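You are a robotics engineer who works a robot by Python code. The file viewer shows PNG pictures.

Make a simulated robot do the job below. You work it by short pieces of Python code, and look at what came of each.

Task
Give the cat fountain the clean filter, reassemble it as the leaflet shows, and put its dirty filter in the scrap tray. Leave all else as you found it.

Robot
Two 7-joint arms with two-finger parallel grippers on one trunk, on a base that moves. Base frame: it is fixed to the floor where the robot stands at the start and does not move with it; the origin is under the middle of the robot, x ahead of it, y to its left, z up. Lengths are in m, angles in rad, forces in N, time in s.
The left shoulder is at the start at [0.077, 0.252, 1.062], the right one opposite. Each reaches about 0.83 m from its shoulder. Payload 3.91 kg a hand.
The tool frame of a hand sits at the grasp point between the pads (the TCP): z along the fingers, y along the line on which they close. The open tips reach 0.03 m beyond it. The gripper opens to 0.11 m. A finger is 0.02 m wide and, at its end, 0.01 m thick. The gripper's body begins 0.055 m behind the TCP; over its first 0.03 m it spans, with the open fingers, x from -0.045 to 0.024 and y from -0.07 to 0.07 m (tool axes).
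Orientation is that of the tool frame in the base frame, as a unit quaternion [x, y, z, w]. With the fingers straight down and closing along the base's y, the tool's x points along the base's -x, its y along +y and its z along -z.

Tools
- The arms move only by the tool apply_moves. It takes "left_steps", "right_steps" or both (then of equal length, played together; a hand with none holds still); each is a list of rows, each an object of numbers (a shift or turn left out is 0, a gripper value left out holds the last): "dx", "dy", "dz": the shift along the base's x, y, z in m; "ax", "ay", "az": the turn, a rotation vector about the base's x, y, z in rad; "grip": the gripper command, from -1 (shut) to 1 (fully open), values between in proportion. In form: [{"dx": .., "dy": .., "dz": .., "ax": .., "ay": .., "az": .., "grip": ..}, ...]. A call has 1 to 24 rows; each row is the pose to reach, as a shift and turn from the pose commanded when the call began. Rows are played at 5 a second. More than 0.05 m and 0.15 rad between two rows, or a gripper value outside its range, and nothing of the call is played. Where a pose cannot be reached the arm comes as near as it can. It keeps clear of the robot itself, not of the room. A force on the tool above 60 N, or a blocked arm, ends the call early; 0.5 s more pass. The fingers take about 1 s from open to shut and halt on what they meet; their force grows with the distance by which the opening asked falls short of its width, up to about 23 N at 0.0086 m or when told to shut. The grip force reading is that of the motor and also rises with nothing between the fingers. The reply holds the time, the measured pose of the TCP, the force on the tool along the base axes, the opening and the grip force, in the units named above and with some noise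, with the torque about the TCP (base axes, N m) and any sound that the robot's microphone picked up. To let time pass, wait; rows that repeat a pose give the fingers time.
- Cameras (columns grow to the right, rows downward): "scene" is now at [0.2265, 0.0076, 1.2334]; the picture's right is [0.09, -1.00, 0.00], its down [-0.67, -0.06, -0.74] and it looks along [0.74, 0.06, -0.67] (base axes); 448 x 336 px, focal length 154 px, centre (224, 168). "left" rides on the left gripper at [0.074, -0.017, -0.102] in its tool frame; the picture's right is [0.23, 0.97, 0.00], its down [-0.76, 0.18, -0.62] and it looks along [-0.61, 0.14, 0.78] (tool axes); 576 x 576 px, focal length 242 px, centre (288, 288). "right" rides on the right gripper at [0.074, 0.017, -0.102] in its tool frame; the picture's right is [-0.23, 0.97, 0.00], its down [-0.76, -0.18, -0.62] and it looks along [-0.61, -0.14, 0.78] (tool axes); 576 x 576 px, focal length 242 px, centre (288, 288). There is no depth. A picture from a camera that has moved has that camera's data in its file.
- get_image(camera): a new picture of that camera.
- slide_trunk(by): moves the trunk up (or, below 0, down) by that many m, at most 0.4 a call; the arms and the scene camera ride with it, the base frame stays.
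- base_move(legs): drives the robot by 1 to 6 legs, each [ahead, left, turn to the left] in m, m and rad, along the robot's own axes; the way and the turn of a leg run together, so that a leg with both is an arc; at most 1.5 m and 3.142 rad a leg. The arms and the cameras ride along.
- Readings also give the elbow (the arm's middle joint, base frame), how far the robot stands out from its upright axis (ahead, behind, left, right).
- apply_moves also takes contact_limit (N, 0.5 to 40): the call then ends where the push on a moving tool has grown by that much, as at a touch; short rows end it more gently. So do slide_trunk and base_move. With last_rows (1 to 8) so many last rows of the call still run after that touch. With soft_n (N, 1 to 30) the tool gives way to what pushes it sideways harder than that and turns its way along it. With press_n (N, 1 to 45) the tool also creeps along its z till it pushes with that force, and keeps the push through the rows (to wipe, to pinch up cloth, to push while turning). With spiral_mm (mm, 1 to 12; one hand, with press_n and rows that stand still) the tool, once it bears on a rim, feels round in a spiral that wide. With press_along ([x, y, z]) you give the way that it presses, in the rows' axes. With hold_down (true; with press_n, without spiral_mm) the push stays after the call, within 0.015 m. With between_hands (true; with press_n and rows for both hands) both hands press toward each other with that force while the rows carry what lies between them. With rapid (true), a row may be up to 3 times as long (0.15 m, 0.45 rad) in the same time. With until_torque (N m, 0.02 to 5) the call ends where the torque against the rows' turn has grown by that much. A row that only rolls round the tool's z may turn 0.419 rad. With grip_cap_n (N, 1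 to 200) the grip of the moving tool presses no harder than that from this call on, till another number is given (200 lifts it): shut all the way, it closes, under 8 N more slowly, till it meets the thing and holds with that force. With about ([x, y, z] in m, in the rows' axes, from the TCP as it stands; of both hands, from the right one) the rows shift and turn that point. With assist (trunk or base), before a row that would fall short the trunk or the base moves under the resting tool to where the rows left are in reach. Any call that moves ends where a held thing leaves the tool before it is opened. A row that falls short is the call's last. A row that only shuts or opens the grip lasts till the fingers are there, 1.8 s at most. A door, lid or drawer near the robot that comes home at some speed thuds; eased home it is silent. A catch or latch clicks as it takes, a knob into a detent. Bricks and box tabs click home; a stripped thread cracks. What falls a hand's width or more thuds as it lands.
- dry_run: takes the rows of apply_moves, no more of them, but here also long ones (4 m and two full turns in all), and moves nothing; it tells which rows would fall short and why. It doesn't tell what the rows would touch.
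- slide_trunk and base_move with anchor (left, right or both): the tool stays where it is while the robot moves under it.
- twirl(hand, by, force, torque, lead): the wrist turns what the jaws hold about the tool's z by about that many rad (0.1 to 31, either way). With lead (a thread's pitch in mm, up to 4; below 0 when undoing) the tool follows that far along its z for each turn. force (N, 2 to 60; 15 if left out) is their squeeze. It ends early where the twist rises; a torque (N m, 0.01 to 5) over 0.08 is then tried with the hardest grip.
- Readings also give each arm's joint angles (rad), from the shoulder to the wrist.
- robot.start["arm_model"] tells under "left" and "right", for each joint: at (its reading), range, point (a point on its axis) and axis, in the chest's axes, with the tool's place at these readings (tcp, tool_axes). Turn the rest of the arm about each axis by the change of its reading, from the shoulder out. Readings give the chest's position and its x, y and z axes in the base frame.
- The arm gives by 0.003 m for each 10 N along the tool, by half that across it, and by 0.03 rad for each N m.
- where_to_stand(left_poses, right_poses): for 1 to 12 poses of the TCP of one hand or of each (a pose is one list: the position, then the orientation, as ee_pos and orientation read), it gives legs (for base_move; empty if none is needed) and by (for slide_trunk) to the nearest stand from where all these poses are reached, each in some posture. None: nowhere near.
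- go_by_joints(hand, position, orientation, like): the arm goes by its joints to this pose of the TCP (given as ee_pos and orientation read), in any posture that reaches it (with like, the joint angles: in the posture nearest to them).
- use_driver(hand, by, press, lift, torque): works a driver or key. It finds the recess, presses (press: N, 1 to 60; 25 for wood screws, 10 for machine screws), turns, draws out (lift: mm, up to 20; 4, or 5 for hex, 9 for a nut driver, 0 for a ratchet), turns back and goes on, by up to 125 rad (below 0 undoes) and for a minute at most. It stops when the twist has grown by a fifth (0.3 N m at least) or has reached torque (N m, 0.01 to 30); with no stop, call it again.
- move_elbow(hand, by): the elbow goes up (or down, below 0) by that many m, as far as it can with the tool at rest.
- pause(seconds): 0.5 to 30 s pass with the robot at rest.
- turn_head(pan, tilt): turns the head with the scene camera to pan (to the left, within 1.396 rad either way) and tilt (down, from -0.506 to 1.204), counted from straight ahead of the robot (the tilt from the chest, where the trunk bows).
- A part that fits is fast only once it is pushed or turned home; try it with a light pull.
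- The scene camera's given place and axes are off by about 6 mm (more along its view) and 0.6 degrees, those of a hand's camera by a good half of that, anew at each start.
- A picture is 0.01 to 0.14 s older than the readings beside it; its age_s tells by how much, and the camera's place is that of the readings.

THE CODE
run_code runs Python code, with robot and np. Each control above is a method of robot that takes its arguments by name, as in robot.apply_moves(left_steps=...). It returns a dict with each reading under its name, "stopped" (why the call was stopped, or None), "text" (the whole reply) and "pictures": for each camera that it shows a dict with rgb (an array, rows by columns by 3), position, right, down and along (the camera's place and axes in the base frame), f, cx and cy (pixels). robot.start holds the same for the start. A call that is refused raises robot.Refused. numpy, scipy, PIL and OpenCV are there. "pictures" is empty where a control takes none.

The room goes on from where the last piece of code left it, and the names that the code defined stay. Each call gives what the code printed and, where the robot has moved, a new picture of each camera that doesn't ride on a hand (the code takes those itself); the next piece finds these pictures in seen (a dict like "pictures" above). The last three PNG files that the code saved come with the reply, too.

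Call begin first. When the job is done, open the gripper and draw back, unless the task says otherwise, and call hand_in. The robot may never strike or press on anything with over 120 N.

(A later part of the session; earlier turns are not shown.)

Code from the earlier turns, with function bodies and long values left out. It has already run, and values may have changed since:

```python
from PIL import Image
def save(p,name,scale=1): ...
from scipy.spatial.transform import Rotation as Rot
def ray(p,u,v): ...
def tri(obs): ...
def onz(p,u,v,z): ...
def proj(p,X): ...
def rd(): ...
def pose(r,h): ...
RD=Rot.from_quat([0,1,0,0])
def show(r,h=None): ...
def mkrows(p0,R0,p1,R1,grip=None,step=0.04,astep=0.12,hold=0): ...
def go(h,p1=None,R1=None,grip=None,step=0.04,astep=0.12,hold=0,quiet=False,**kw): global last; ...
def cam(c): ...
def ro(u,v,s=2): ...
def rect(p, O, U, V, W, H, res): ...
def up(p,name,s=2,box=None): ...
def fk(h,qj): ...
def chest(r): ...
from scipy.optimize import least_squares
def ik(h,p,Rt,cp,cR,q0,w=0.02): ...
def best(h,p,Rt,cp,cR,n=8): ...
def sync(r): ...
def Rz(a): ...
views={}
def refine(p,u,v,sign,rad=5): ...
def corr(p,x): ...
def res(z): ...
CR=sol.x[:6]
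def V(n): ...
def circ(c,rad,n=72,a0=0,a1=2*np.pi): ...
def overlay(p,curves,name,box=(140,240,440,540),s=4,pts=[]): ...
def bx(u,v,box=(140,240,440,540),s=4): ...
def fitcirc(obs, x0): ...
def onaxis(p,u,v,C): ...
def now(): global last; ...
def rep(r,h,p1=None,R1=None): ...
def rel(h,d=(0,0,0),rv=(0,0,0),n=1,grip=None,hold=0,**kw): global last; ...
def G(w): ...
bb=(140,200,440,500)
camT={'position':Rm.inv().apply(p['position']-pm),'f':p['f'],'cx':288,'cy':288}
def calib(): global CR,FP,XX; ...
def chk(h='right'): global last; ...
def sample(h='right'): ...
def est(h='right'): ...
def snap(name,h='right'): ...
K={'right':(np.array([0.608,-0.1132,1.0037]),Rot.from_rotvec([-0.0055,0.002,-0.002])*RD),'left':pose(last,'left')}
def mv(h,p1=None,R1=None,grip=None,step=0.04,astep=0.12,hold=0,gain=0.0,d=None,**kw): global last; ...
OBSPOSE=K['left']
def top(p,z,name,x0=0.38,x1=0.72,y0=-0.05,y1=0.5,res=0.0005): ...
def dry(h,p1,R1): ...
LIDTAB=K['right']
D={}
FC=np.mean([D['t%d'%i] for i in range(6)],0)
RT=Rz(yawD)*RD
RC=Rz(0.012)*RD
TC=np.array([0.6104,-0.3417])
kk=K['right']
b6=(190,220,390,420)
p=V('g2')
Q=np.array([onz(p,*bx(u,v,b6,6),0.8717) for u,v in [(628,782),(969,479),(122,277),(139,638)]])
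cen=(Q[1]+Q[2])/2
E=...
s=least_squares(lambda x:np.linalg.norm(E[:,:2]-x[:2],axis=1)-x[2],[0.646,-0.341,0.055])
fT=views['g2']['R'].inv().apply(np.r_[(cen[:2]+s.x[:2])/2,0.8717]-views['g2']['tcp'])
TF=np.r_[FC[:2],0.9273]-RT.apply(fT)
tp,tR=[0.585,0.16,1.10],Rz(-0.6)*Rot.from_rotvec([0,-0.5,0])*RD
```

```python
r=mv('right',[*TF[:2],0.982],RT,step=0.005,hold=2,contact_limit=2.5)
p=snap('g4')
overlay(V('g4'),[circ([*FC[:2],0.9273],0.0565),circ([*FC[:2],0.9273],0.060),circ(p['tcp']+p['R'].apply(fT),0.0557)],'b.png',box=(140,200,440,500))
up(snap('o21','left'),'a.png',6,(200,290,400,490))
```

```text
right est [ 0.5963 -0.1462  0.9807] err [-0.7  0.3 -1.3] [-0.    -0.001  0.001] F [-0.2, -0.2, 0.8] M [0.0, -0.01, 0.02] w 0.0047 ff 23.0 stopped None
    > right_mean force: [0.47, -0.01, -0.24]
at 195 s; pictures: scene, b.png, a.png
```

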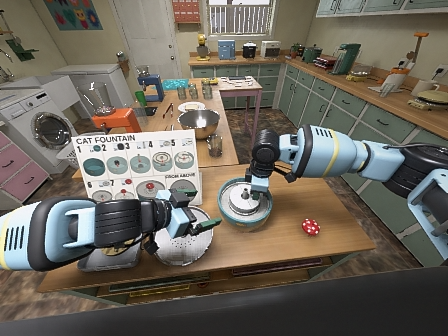

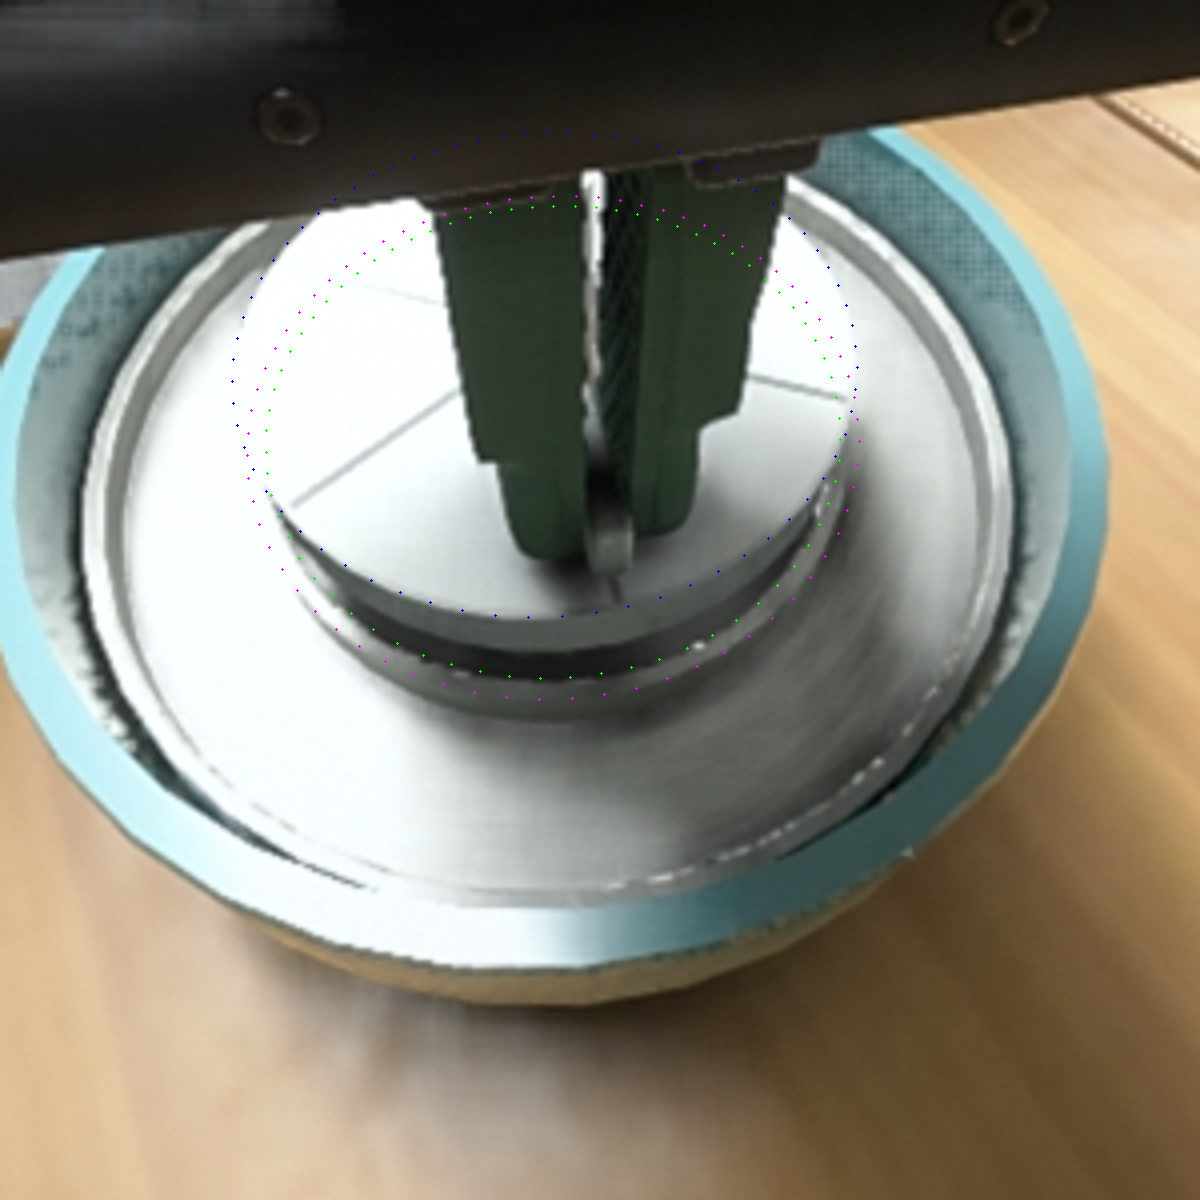

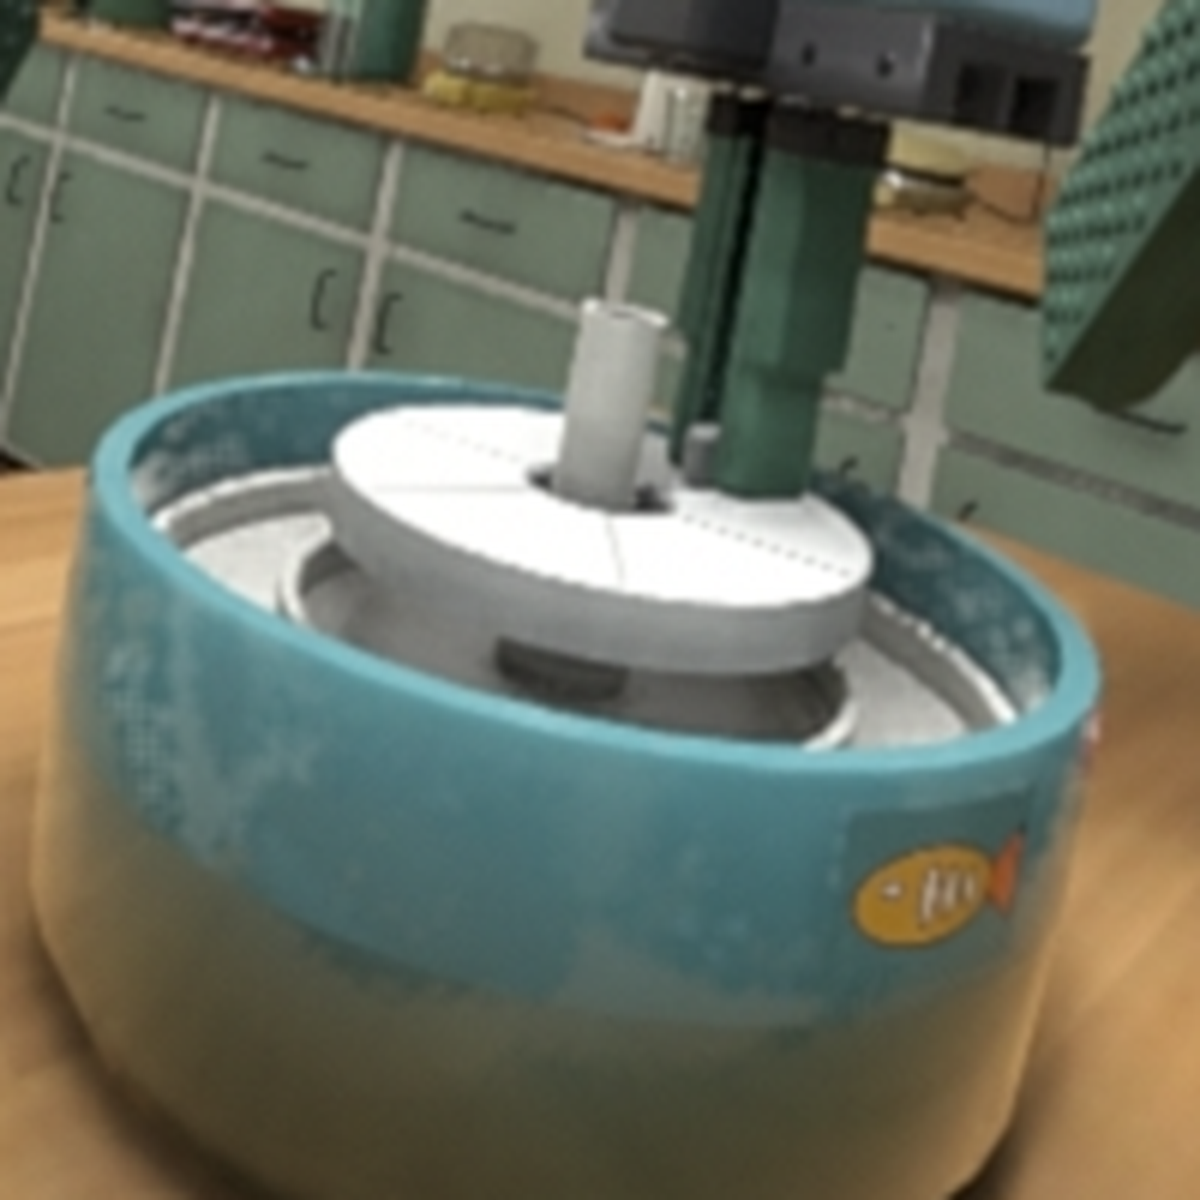

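```python
mv('right',d=(0.0004,0,0),hold=1)
kk=K['right']
r=mv('right',d=(0,0,-0.028),step=0.0012,contact_limit=2.2)
r=robot.pause(seconds=0.6);last=r;rep(r,'right')
up(snap('g5'),'b.png',4,(140,200,440,500))
up(snap('o22','left'),'a.png',6,(200,290,400,490))
```

```text
right est [ 0.5963 -0.1462  0.9807] err [-1.2  0.3 -1.3] [-0.    -0.001  0.001] F [-0.6, -0.5, 0.0] M [-0.05, -0.03, 0.06] w 0.0047 ff 23.0 stopped None
right est [ 0.5962 -0.1463  0.9555] err [-1.2  0.1  1.5] [ 0.002 -0.001  0.   ] F [0.1, 0.2, 0.7] M [0.06, -0.02, -0.02] w 0.0047 ff 23.2 stopped stopped in row 24 (right hand): the force on the tool changed by as much as was asked; the commanded pose now lies on the row's line, as far along as the tool got
    > stopped in row 24 (right hand): the force on the tool changed by as much as was asked; the commanded pose now lies on the row's line, as far along as the tool got
right pos [ 0.5965 -0.1476  0.9557]  F [0.1, -0.1, -0.4] M [0.03, -0.05, -0.01] w 0.0047 ff 23.2 stopped None
    > left_mean force: [0.43, 0.01, 0.04]
    > right_mean force: [-0.01, -0.06, 0.3]
at 202 s; pictures: scene, b.png, a.png
```

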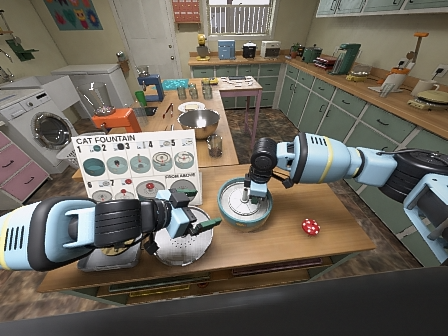

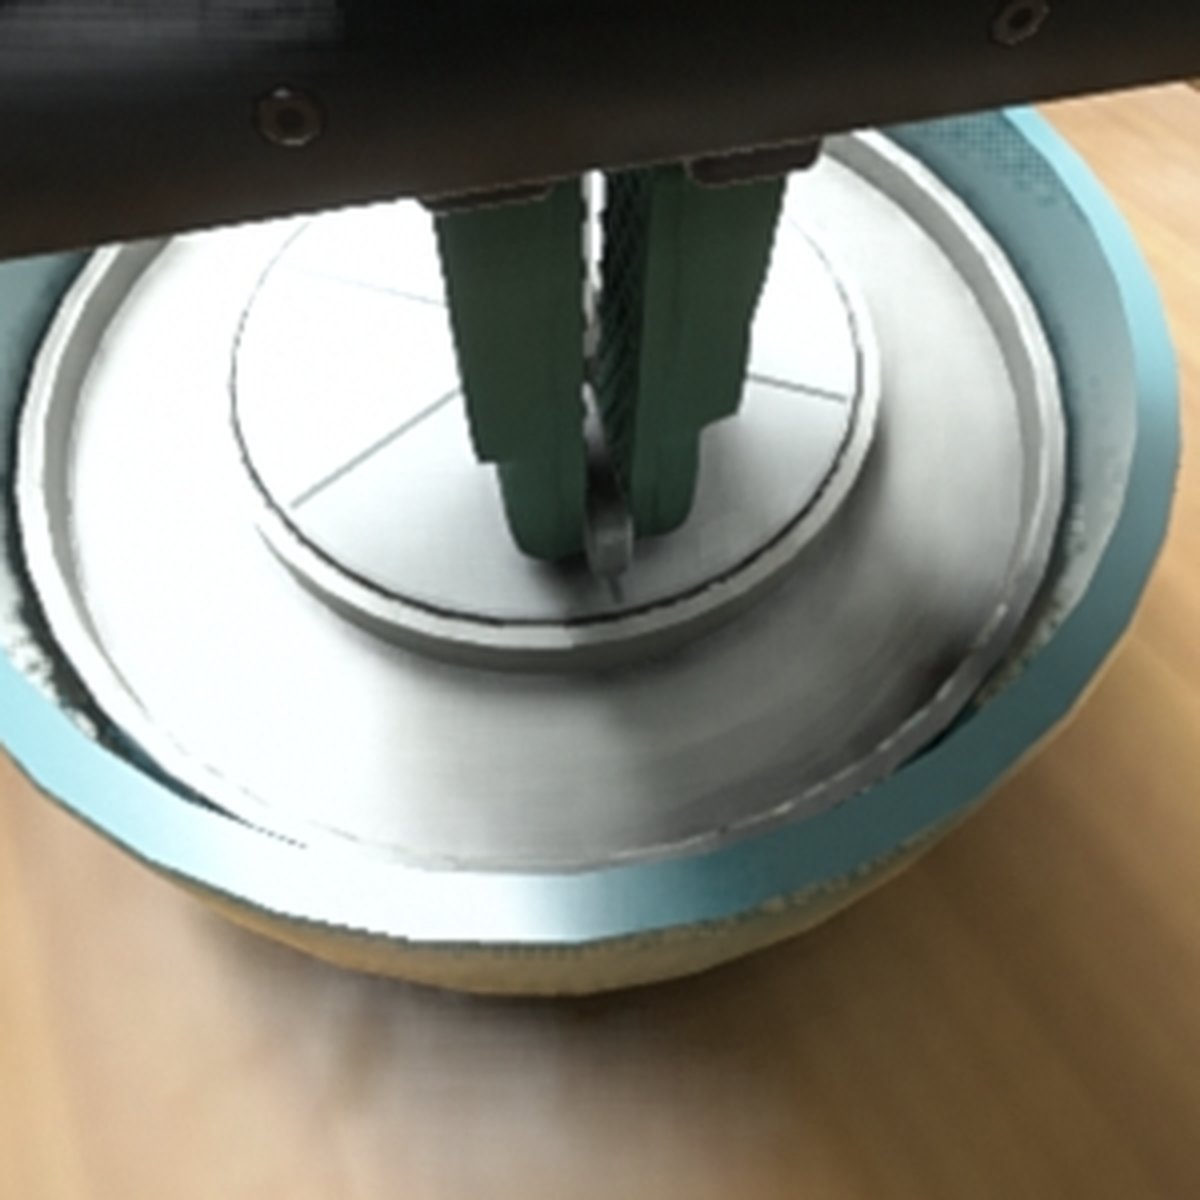

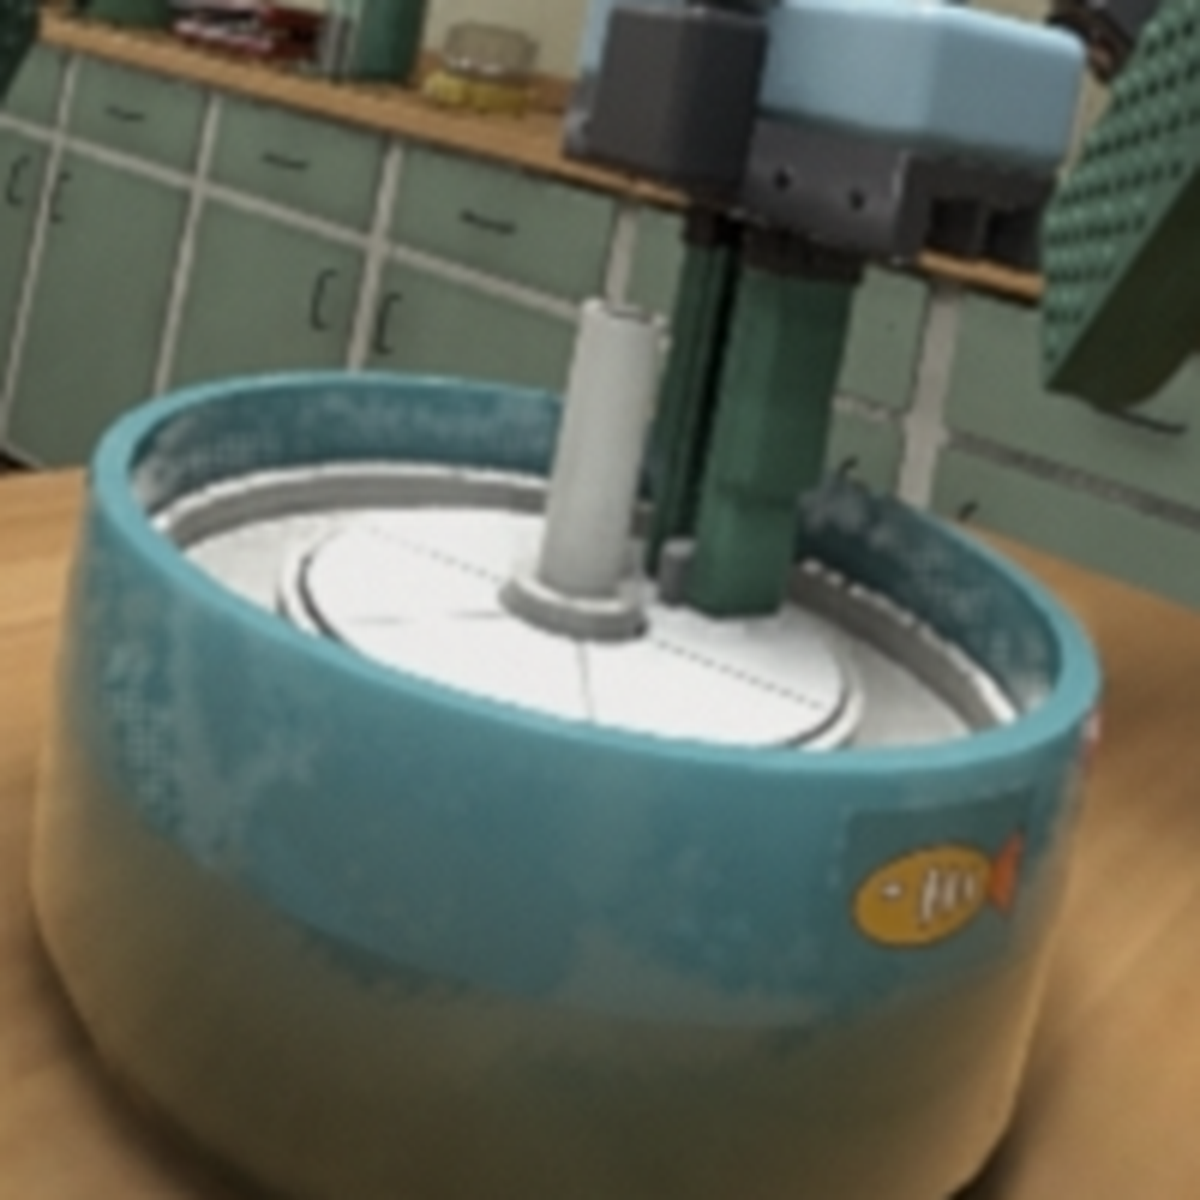

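```python
mv('right',d=(0,0,-0.0015),hold=4)
mv('right',d=(0,0,0.0013),hold=2)
mv('right',grip=G(0.02),hold=3)
mv('right',d=(0,0,0.085),step=0.015,gain=0.3)
mv('right',[0.61,-0.135,1.04],Rz(1.2)*RD,grip=G(0.05),hold=2,gain=0.3)
p=snap('g6')
overlay(V('g6'),[],'b.png',pts=[D[k] for k in D if not k.startswith('blob')])
up(snap('o23','left'),'a.png',4,(140,200,440,500))
```

```text
right est [ 0.5961 -0.1463  0.9553] err [-0.1  0.1  1.3] [ 0. -0.  0.] F [-1.1, -0.4, 5.0] M [-0.03, 0.04, -0.01] w 0.0047 ff 23.7 stopped None
    > right_mean force: [-0.28, -0.69, 4.38]
right est [ 0.5963 -0.1463  0.9555] err [ 0.1 -0.   0.2] [-0.    -0.001  0.   ] F [0.7, -0.4, 1.6] M [0.02, -0.04, 0.03] w 0.0047 ff 23.0 stopped None
    > right_mean force: [0.0, -0.7, 2.52]
right est [ 0.5975 -0.1471  0.9549] err [ 1.3 -0.7 -0.4] [-0.001 -0.001 -0.001] F [-0.9, -1.5, 0.5] M [-0.02, -0.01, 0.01] w 0.0201 ff 0.0 stopped None
    > right_mean force: [-0.02, -0.35, 0.54]
right est [ 0.5978 -0.1454  1.0401] err [ 1.5  0.9 -0.2] [-0.001 -0.    -0.   ] F [-0.6, -0.3, 0.2] M [-0.05, 0.03, 0.02] w 0.0201 ff 0.0 stopped None
right est [ 0.6096 -0.1357  1.0412] err [-0.4 -0.7  1.2] [ 0.002 -0.001  0.001] F [-0.1, -0.5, -0.1] M [0.0, -0.01, 0.0] w 0.0506 ff 0.0 stopped None
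    > right_mean force: [0.28, -0.1, -0.09]
at 208 s; pictures: scene, b.png, a.png
```

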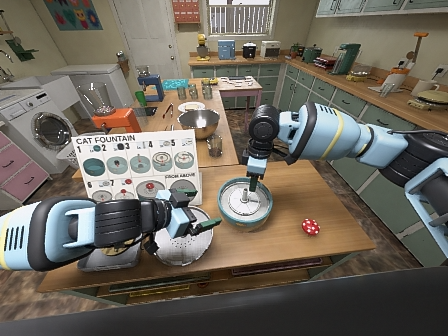

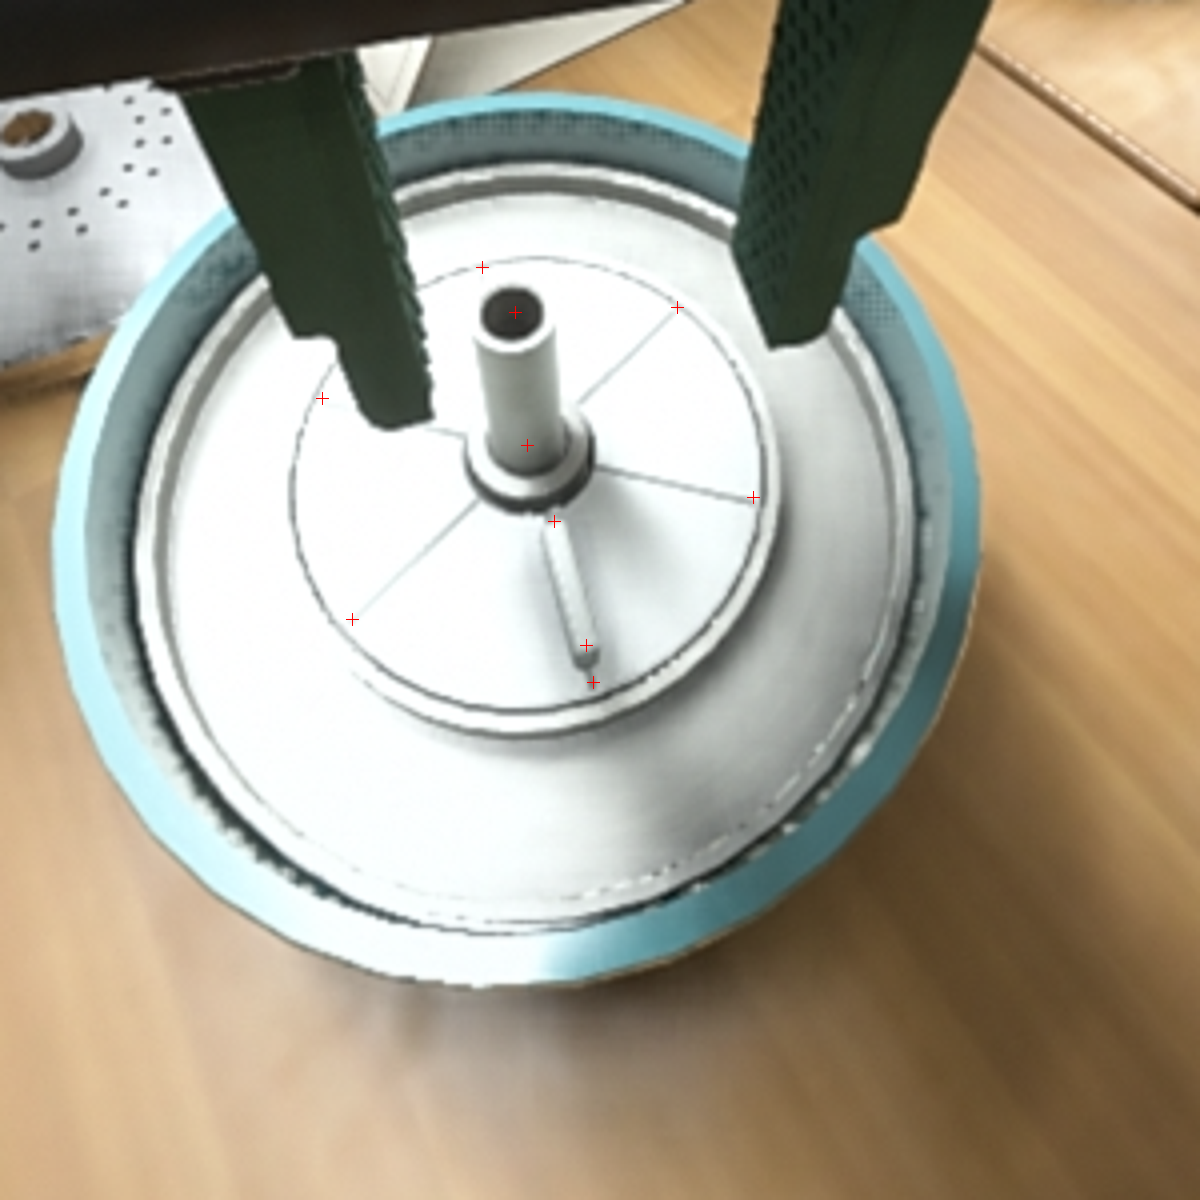

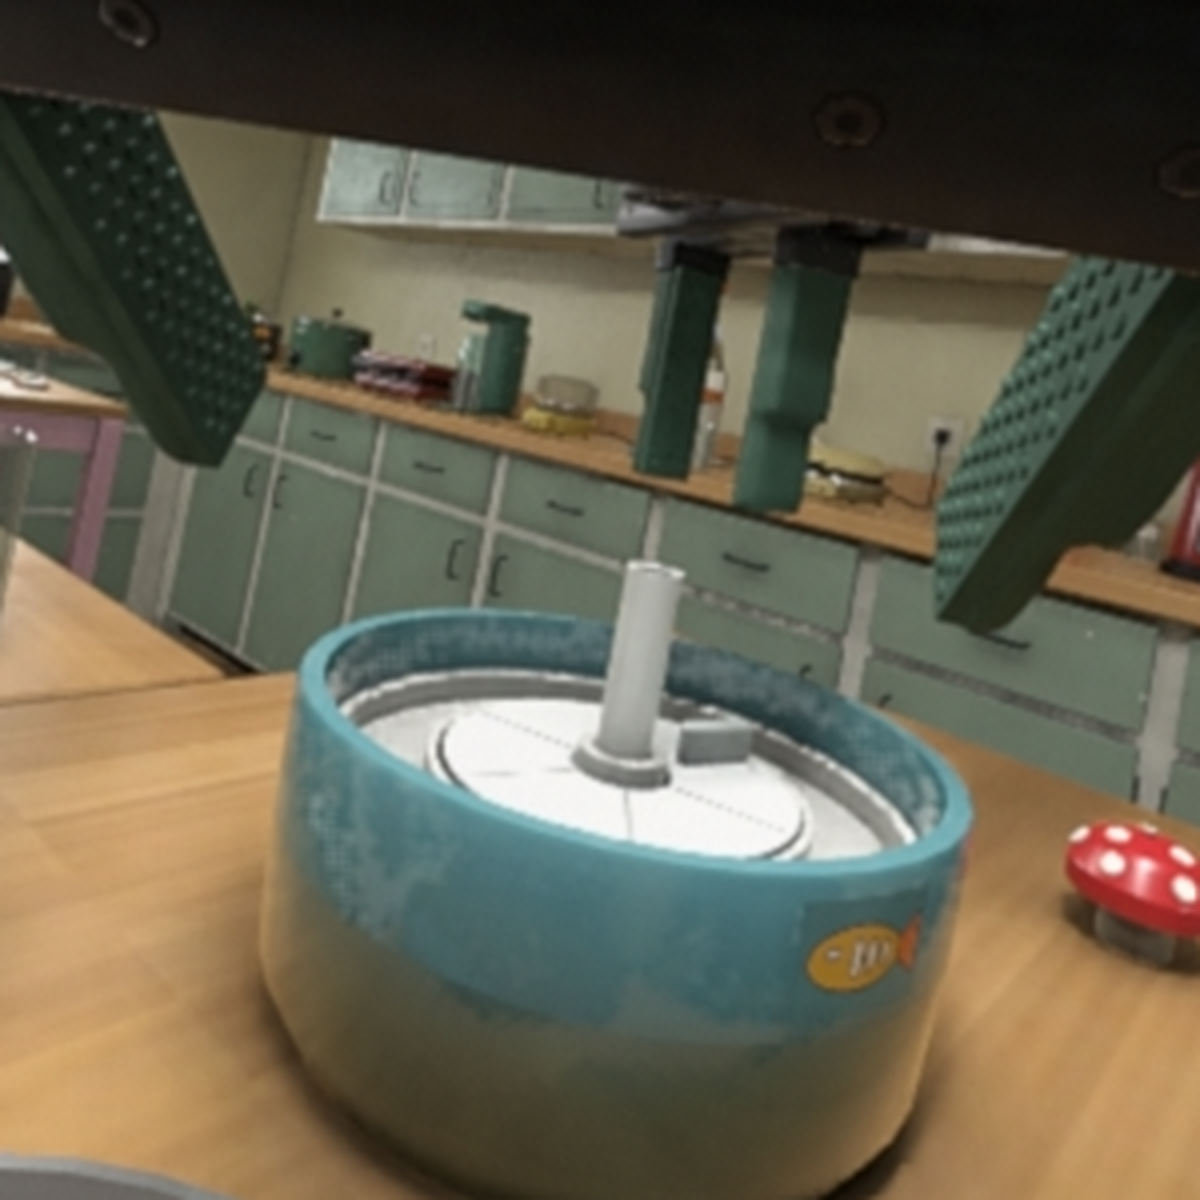

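```python
OBS2=K['left']
tp,tR=[0.585,0.16,1.10],Rz(-0.6)*Rot.from_rotvec([0,-0.5,0])*RD
mv('left',tp,tR);mv('left',[0.56,0.40,1.16],Rot.from_rotvec([0,-0.1,0])*RD)
print(LIDTAB[0],(LIDTAB[1]*RD.inv()).as_rotvec())
LT=np.array([0.5328,0.1153])
mv('right',[*LT,1.05],RD,gain=0.3)
mv('right',[*LT,0.93],RD,step=0.03,hold=1,gain=0.3)
mv('right',[*LT,0.906],RD,step=0.008,hold=2,contact_limit=3,gain=0.3)
p=snap('k0')
up(p,'a.png',4,(140,200,440,500))
```

```text
left est [0.5866 0.1603 1.101 ] err [1.6 0.3 1. ] [-0.004  0.006 -0.003] F [-0.7, -0.4, 0.5] M [-0.01, 0.02, -0.02] w 0.11 ff 0.0 stopped None
left est [0.5613 0.3998 1.1595] err [ 1.3 -0.2 -0.5] [-0.004 -0.006 -0.002] F [0.0, 0.2, -0.1] M [0.04, 0.0, 0.0] w 0.11 ff 0.1 stopped None
[0.533  0.1156 0.8993] [-0.0034  0.0027 -0.0028]
right est [0.5323 0.1142 1.0503] err [-0.5 -1.1  0.3] [-0.005  0.006  0.002] F [0.2, -0.8, -0.2] M [0.02, -0.03, -0.01] w 0.0506 ff 0.0 stopped None
right est [0.5344 0.1163 0.928 ] err [ 1.6  1.  -2. ] [ 0.001 -0.003 -0.004] F [0.2, 0.1, -0.5] M [-0.01, -0.02, -0.03] w 0.0506 ff 0.1 stopped None
right est [0.5336 0.1154 0.9052] err [ 0.8  0.1 -0.8] [ 0.002 -0.003 -0.003] F [0.8, -1.0, -0.3] M [-0.03, 0.0, -0.03] w 0.0506 ff 0.0 stopped None
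    > right_mean force: [-0.28, -0.01, -0.04]
at 217 s; pictures: scene, a.png
```

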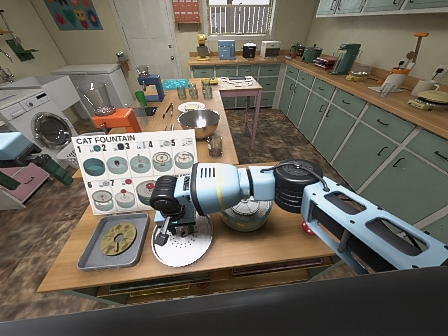

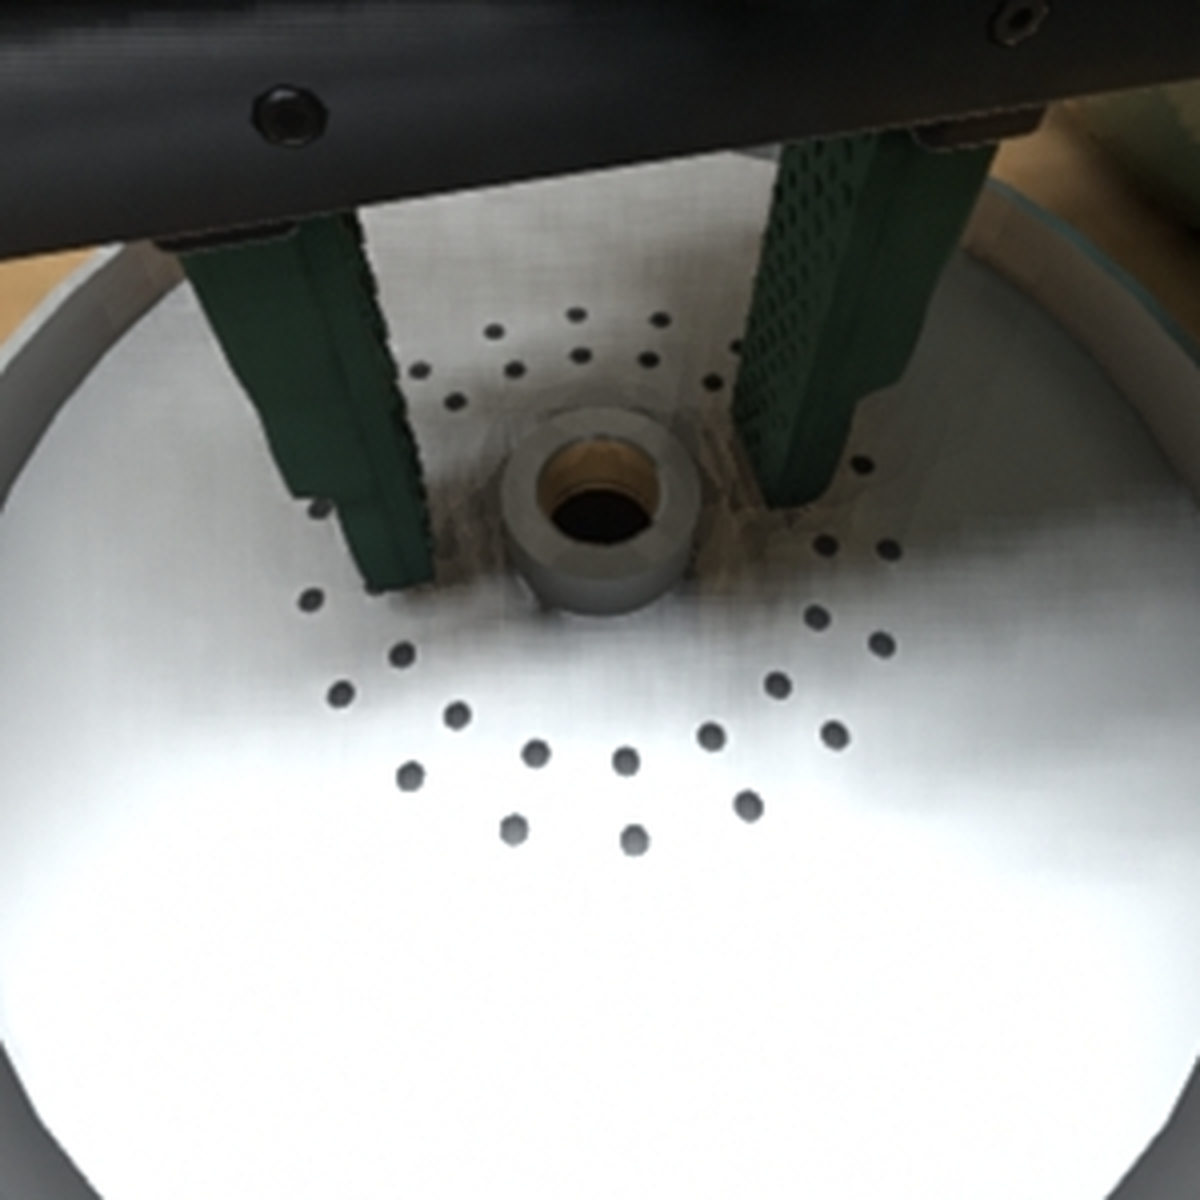

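```python
ct=corr(camT,CR)
H3=[(486,305),(570,289),(656,295),(507,343),(306,483),(296,574),(364,558),(389,630),(325,670),(445,692),(397,753),(526,731),(503,808),(618,738),(627,819),(706,714),(744,784),(774,662),(832,713),(814,594),(881,622),(823,521),(888,526),(861,440)]
def rf(p,uv):
    q=dict(p);return refine(q,*uv,-1,5)
uv3=np.array([rf(views['l3'],bx(u,v,bb)) for u,v in H3])
HT=np.array([onz(ct,u,v,0.0300) for u,v in uv3])
def lidfit(p,x0=np.zeros(6),full=True):
    x=np.array(x0,float);c0=np.array([0,0,0.03])
    tf=lambda x:Rot.from_rotvec(x[3:]).apply(HT-c0)+c0+x[:3]
    for it in range(3):
        uv=np.array([rf(p,a) for a in proj(ct,tf(x))])
        s=least_squares(lambda x:np.r_[(proj(ct,tf(x))-uv).ravel(),x[3:5]*(10 if full else 1000)],x,x_scale=0.001,loss='cauchy',f_scale=0.3);x=s.x
    return x,np.median(np.abs(s.fun))
for n in ['l2','l6','l7','l8']: print(n,*lidfit(views[n]))
x,e=lidfit(views['k0'],[0.001,-0.0008,0.006,0,0,0]);print(x,e)
```

```text
l2 [ 0.      0.      0.     -0.0003  0.0018  0.0001] 0.0141921074211524
l6 [-0.     -0.      0.      0.0003  0.0002  0.    ] 0.014245162468540684
l7 [-0.0001  0.      0.      0.0013 -0.0009 -0.0006] 0.03290994629796273
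l8 [-0.0003  0.     -0.      0.0021 -0.0015 -0.0007] 0.054851286007803424
[ 0.0014 -0.0008  0.0057  0.0068  0.0018 -0.0005] 0.06205483369593878
at 217 s; pictures: none, as the robot has not moved
```

```python
R0=K['right'][1]
mv('right',d=R0.apply(x[:3]),R1=R0*Rot.from_rotvec(x[3:]*[0.7,0.7,0]),step=0.003,hold=2)
mv('right',grip=G(0.036),hold=2)
mv('right',grip=-1,hold=3,grip_cap_n=200)
print(lidfit(snap('k1')))
mv('right',d=(0,0,0.02),step=0.005,hold=2)
print(lidfit(snap('k2')))
Rl=Rot.from_rotvec([-0.003,0.002,-0.0035])*RD
mv('right',[*LT,1.056],step=0.02,gain=0.4)
mv('right',[0.6100,-0.1115,1.055],Rl,step=0.02,hold=2,gain=0.4)
print(lidfit(snap('k3')))
tp,tR=[0.585,0.16,1.10],Rz(-0.6)*Rot.from_rotvec([0,-0.5,0])*RD
mv('left',tp,tR);mv('left',*OBSPOSE,hold=1)
up(snap('o24','left'),'a.png',4,(140,200,440,500))
up(views['k3'],'b.png',4,(140,200,440,500))
```

```text
right est [0.5322 0.1146 0.9   ] err [ 0.6  0.1 -0.1] [-0.001  0.007 -0.002] F [-0.4, 1.2, -0.1] M [0.0, -0.03, 0.02] w 0.0506 ff 0.1 stopped None
    > right_mean force: [-0.09, 0.15, -0.47]
right est [0.532  0.1142 0.8997] err [ 0.4 -0.3 -0.4] [-0.002  0.002  0.004] F [-0.4, -1.0, -0.8] M [-0.01, -0.01, -0.01] w 0.0361 ff 0.1 stopped None
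    > right_mean force: [-0.2, -0.18, -0.11]
right est [0.532  0.1143 0.8997] err [ 0.4 -0.3 -0.3] [-0.001  0.002  0.004] F [0.3, -0.1, 1.2] M [-0.01, -0.04, 0.01] w 0.0293 ff 22.8 stopped None
    > right_mean force: [0.08, 0.33, 0.39]
(array([-0.0008,  0.    ,  0.0003, -0.0019, -0.0027,  0.0038]), np.float64(0.04509863396913261))
right est [0.5318 0.1138 0.9205] err [ 0.1 -0.8  0.5] [-0.001  0.002  0.003] F [-0.3, 1.2, -0.8] M [-0.02, -0.02, 0.01] w 0.0293 ff 22.7 stopped None
    > right_mean force: [0.13, -0.12, -1.41]
(array([-0.0008,  0.    ,  0.0003, -0.0019, -0.0026,  0.0038]), np.float64(0.046934593447289785))
right est [0.5334 0.1145 1.0569] err [ 0.6 -0.8  0.9] [-0.002  0.003  0.004] F [-0.6, -0.6, -1.2] M [0.03, -0.07, 0.0] w 0.0293 ff 23.4 stopped None
right est [ 0.6096 -0.1107  1.0554] err [-0.4  0.8  0.4] [-0.002  0.002 -0.003] F [0.0, 0.3, -2.0] M [-0.01, -0.02, -0.05] w 0.0293 ff 22.8 stopped None
    > right_mean force: [0.2, -0.55, -1.67]
(array([-0.0008,  0.    ,  0.0003, -0.0017, -0.0012,  0.0037]), np.float64(0.035691283118822525))
left est [0.5883 0.1611 1.1018] err [3.3 1.1 1.8] [-0.004  0.005  0.004] F [-0.4, 0.2, -0.3] M [-0.03, 0.03, 0.0] w 0.11 ff 0.1 stopped None
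left est [0.5223 0.0411 1.04  ] err [ 1.6 -0.2  2.2] [-0.002 -0.001 -0.   ] F [0.2, 0.8, 0.9] M [-0.02, -0.03, -0.01] w 0.11 ff 0.1 stopped None
at 230 s; pictures: scene, a.png, b.png
```

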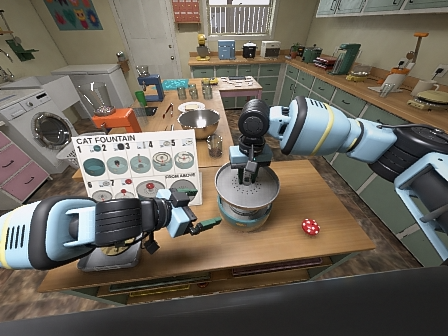

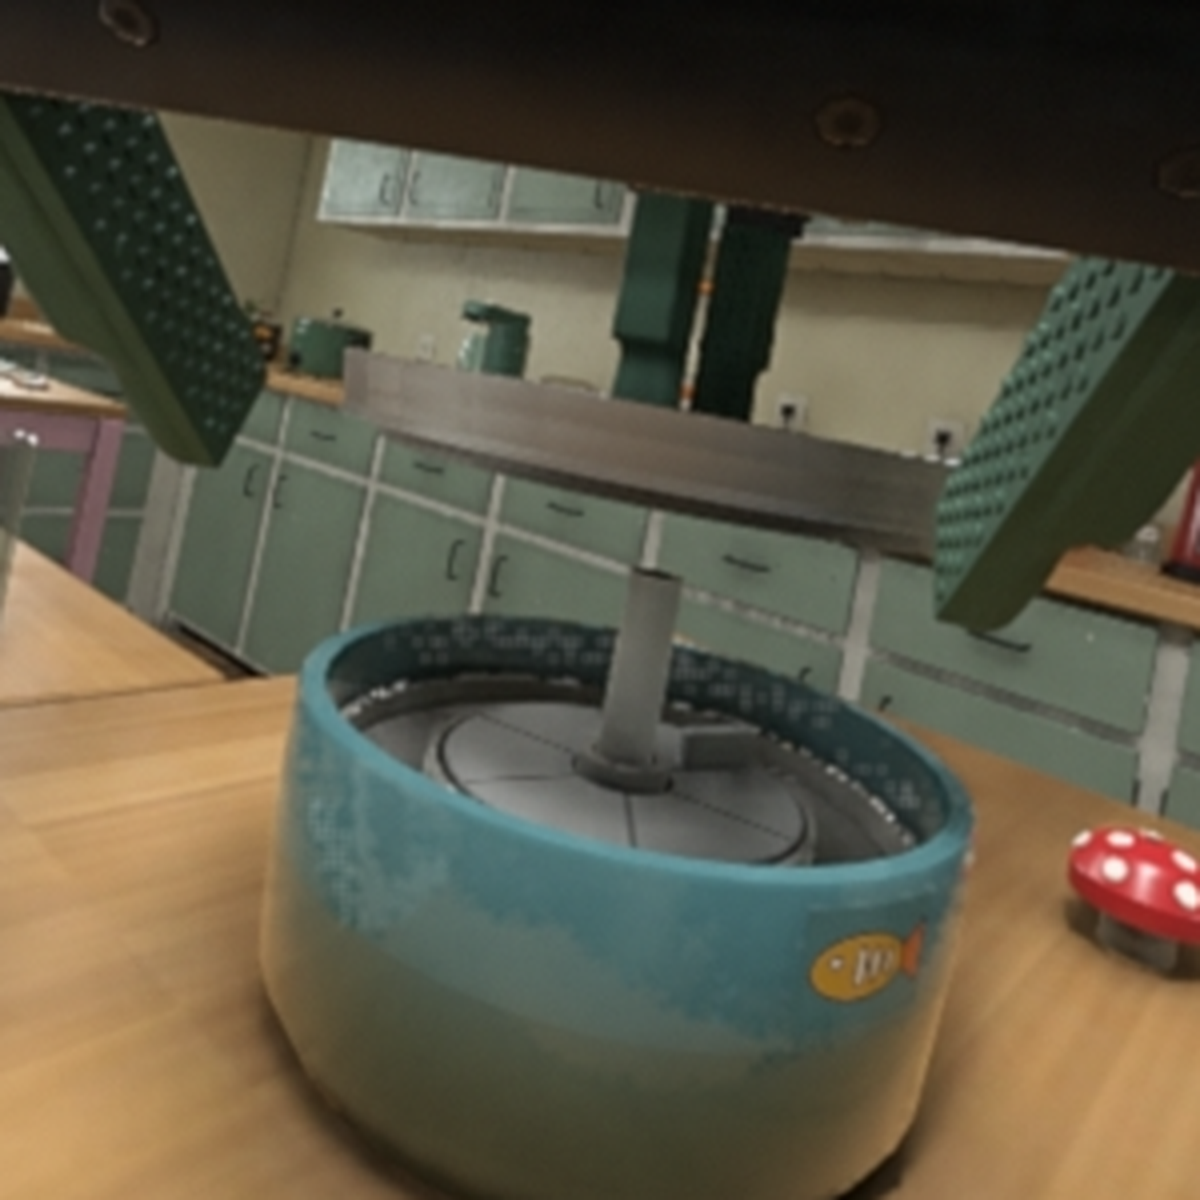

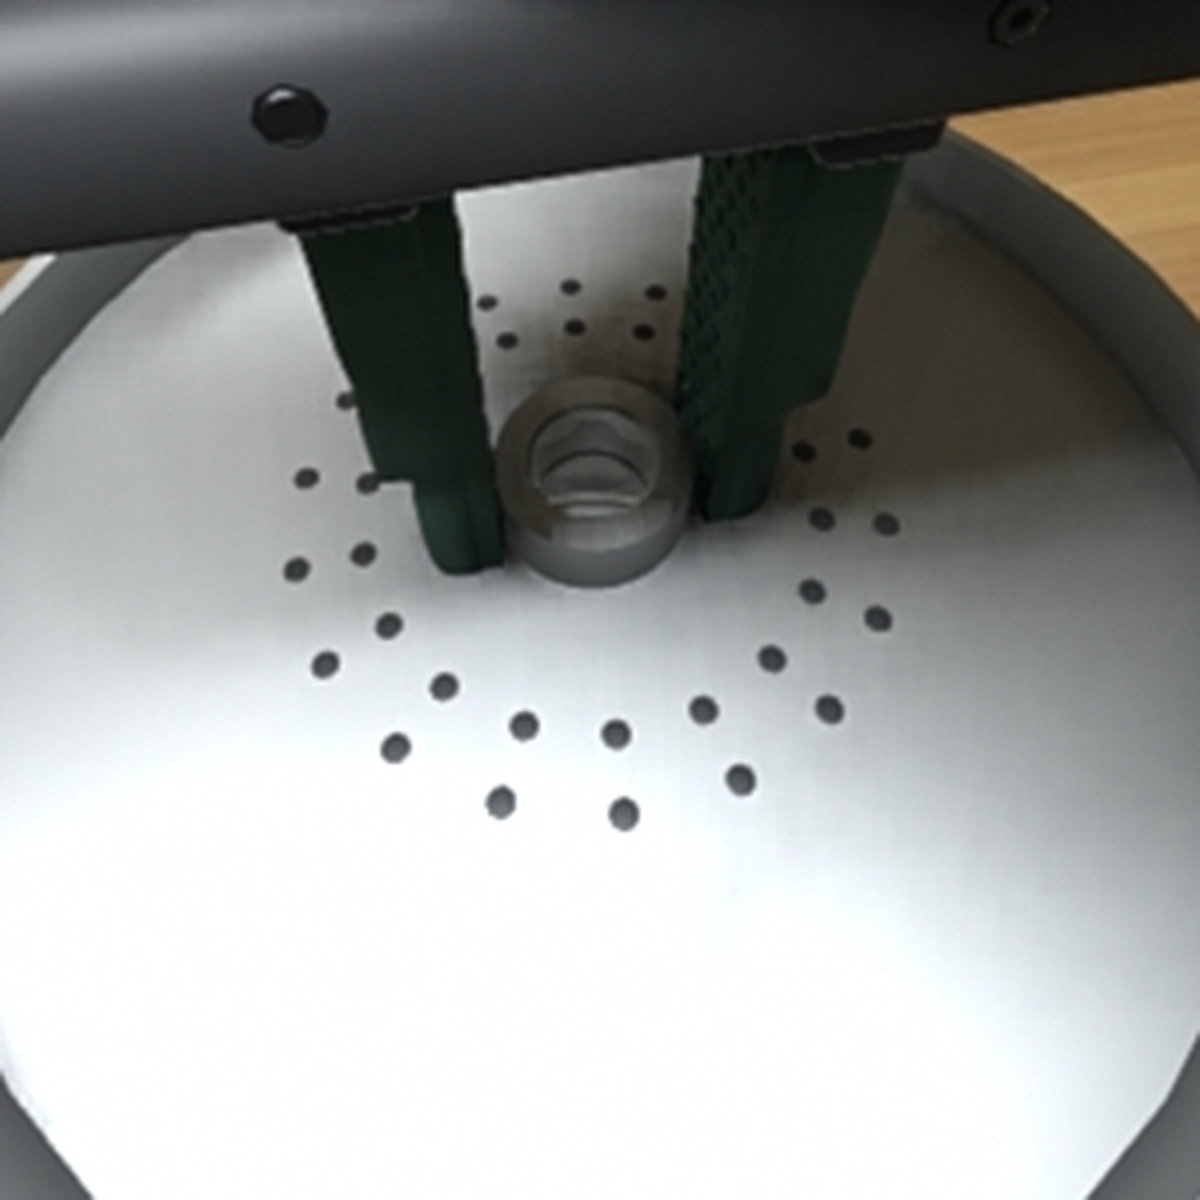

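```python
LX=np.array([0.6093,-0.1115])
mv('right',[*LX,1.035],Rl,step=0.005,hold=1,gain=0.3)
mv('right',[*LX,1.025],Rl,step=0.002,hold=2,contact_limit=2.5,gain=0.3)
p=snap('k4')
def duo(a,b,name,box=(250,280,330,360),s=8):
    ims=[np.array(Image.fromarray(views[n]['rgb']).rotate(180).crop(box).resize(((box[2]-box[0])*s,(box[3]-box[1])*s),Image.BICUBIC)) for n in (a,b)]
    im=np.hstack(ims).astype(float);im=255*(im/255)**0.6
    Image.fromarray(im.astype(np.uint8)).save(name)
duo('l5','k4','a.png')
```

```text
right est [ 0.6095 -0.1111  1.0341] err [ 0.2  0.4 -0.9] [-0.003  0.003 -0.003] F [0.4, 0.5, -1.4] M [-0.03, -0.01, 0.0] w 0.0293 ff 23.1 stopped None
right est [ 0.6084 -0.1122  1.0247] err [-0.9 -0.7 -0.3] [-0.002  0.002 -0.003] F [0.2, -0.3, -1.5] M [0.0, 0.02, 0.01] w 0.0293 ff 23.2 stopped None
    > right_mean force: [0.05, 0.19, -1.02]
at 233 s; pictures: scene, a.png
```

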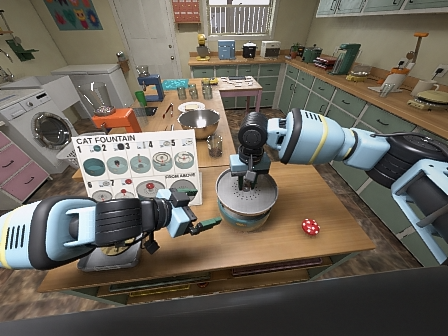

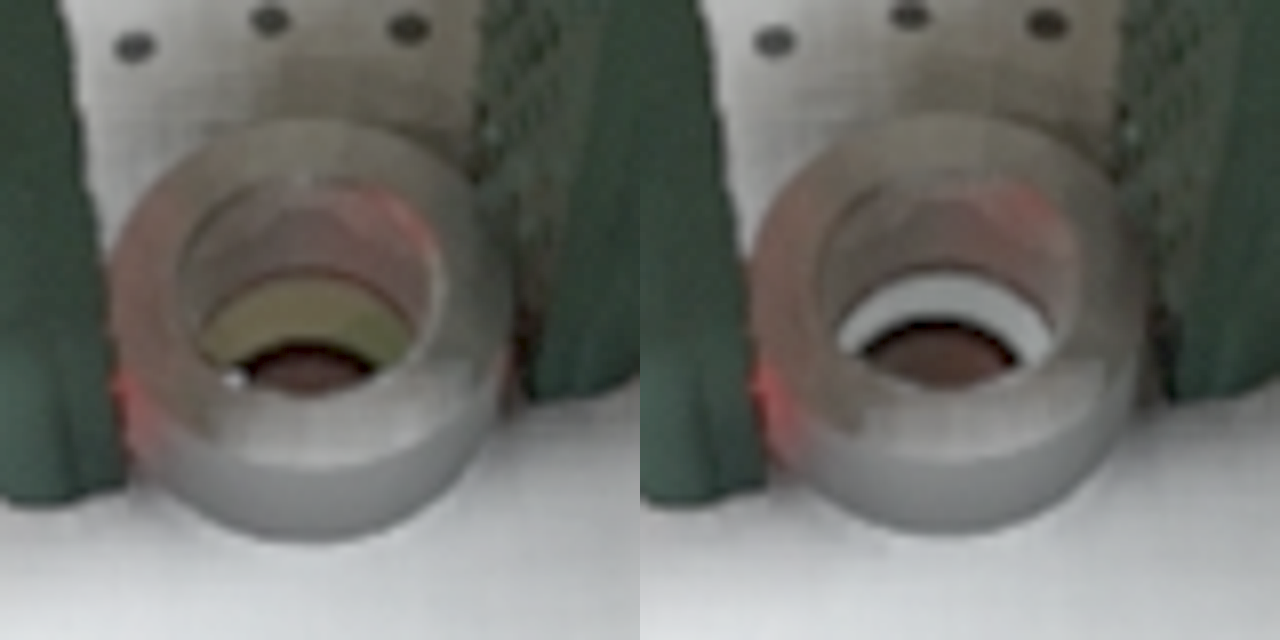

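```python
rr=np.linalg.norm(HT[:,:2],axis=1);oi=rr>0.041
s=least_squares(lambda x:np.linalg.norm(HT[:,:2]-x[:2],axis=1)-np.where(oi,x[2],x[3]),[0,0,.046,.036]);print(s.x,np.abs(s.fun).max());LC=s.x[:2]
b8=(250,280,330,360)
for n,pts,ztcp,dl in [('l5',[(243,372),(270,351),(305,343),(345,350),(378,370)],1.0247,0),('k4',[(858-640,352),(890-640,329),(938-640,319),(985-640,329),(1022-640,358)],1.0247,-0.0008)]:
    Q=np.array([onz(ct,*bx(u,v,b8,8),ztcp-0.9873) for u,v in pts])
    s=least_squares(lambda x:np.linalg.norm(Q[:,:2]-x,axis=1)-0.0085,[0,0]);print(n,'tube in tool',s.x,np.abs(s.fun).max(),'rel lid',s.x-LC-[dl,0])
print(views['l2']['tcp'],views['l3']['tcp'])
print('l2',onz(ct,*bx(598,353,bb),0.9787-0.9873),'l3',onz(ct,*bx(597,389,bb),0.9866-0.9873))
duo('l4','k4','a.png')
```

```text
[0.0019 0.0003 0.046  0.036 ] 0.0012040903668674163
l5 tube in tool [0.0041 0.0004] 0.00031038358096181773 rel lid [0.0022 0.0001]
k4 tube in tool [0.0014 0.0009] 2.1225197150276723e-05 rel lid [0.0002 0.0006]
[ 0.6097 -0.1114  0.9787] [ 0.6097 -0.1114  0.9865]
l2 [ 0.0028 -0.0001 -0.0086] l3 [ 0.0025 -0.0001 -0.0007]
at 233 s; pictures: a.png
```

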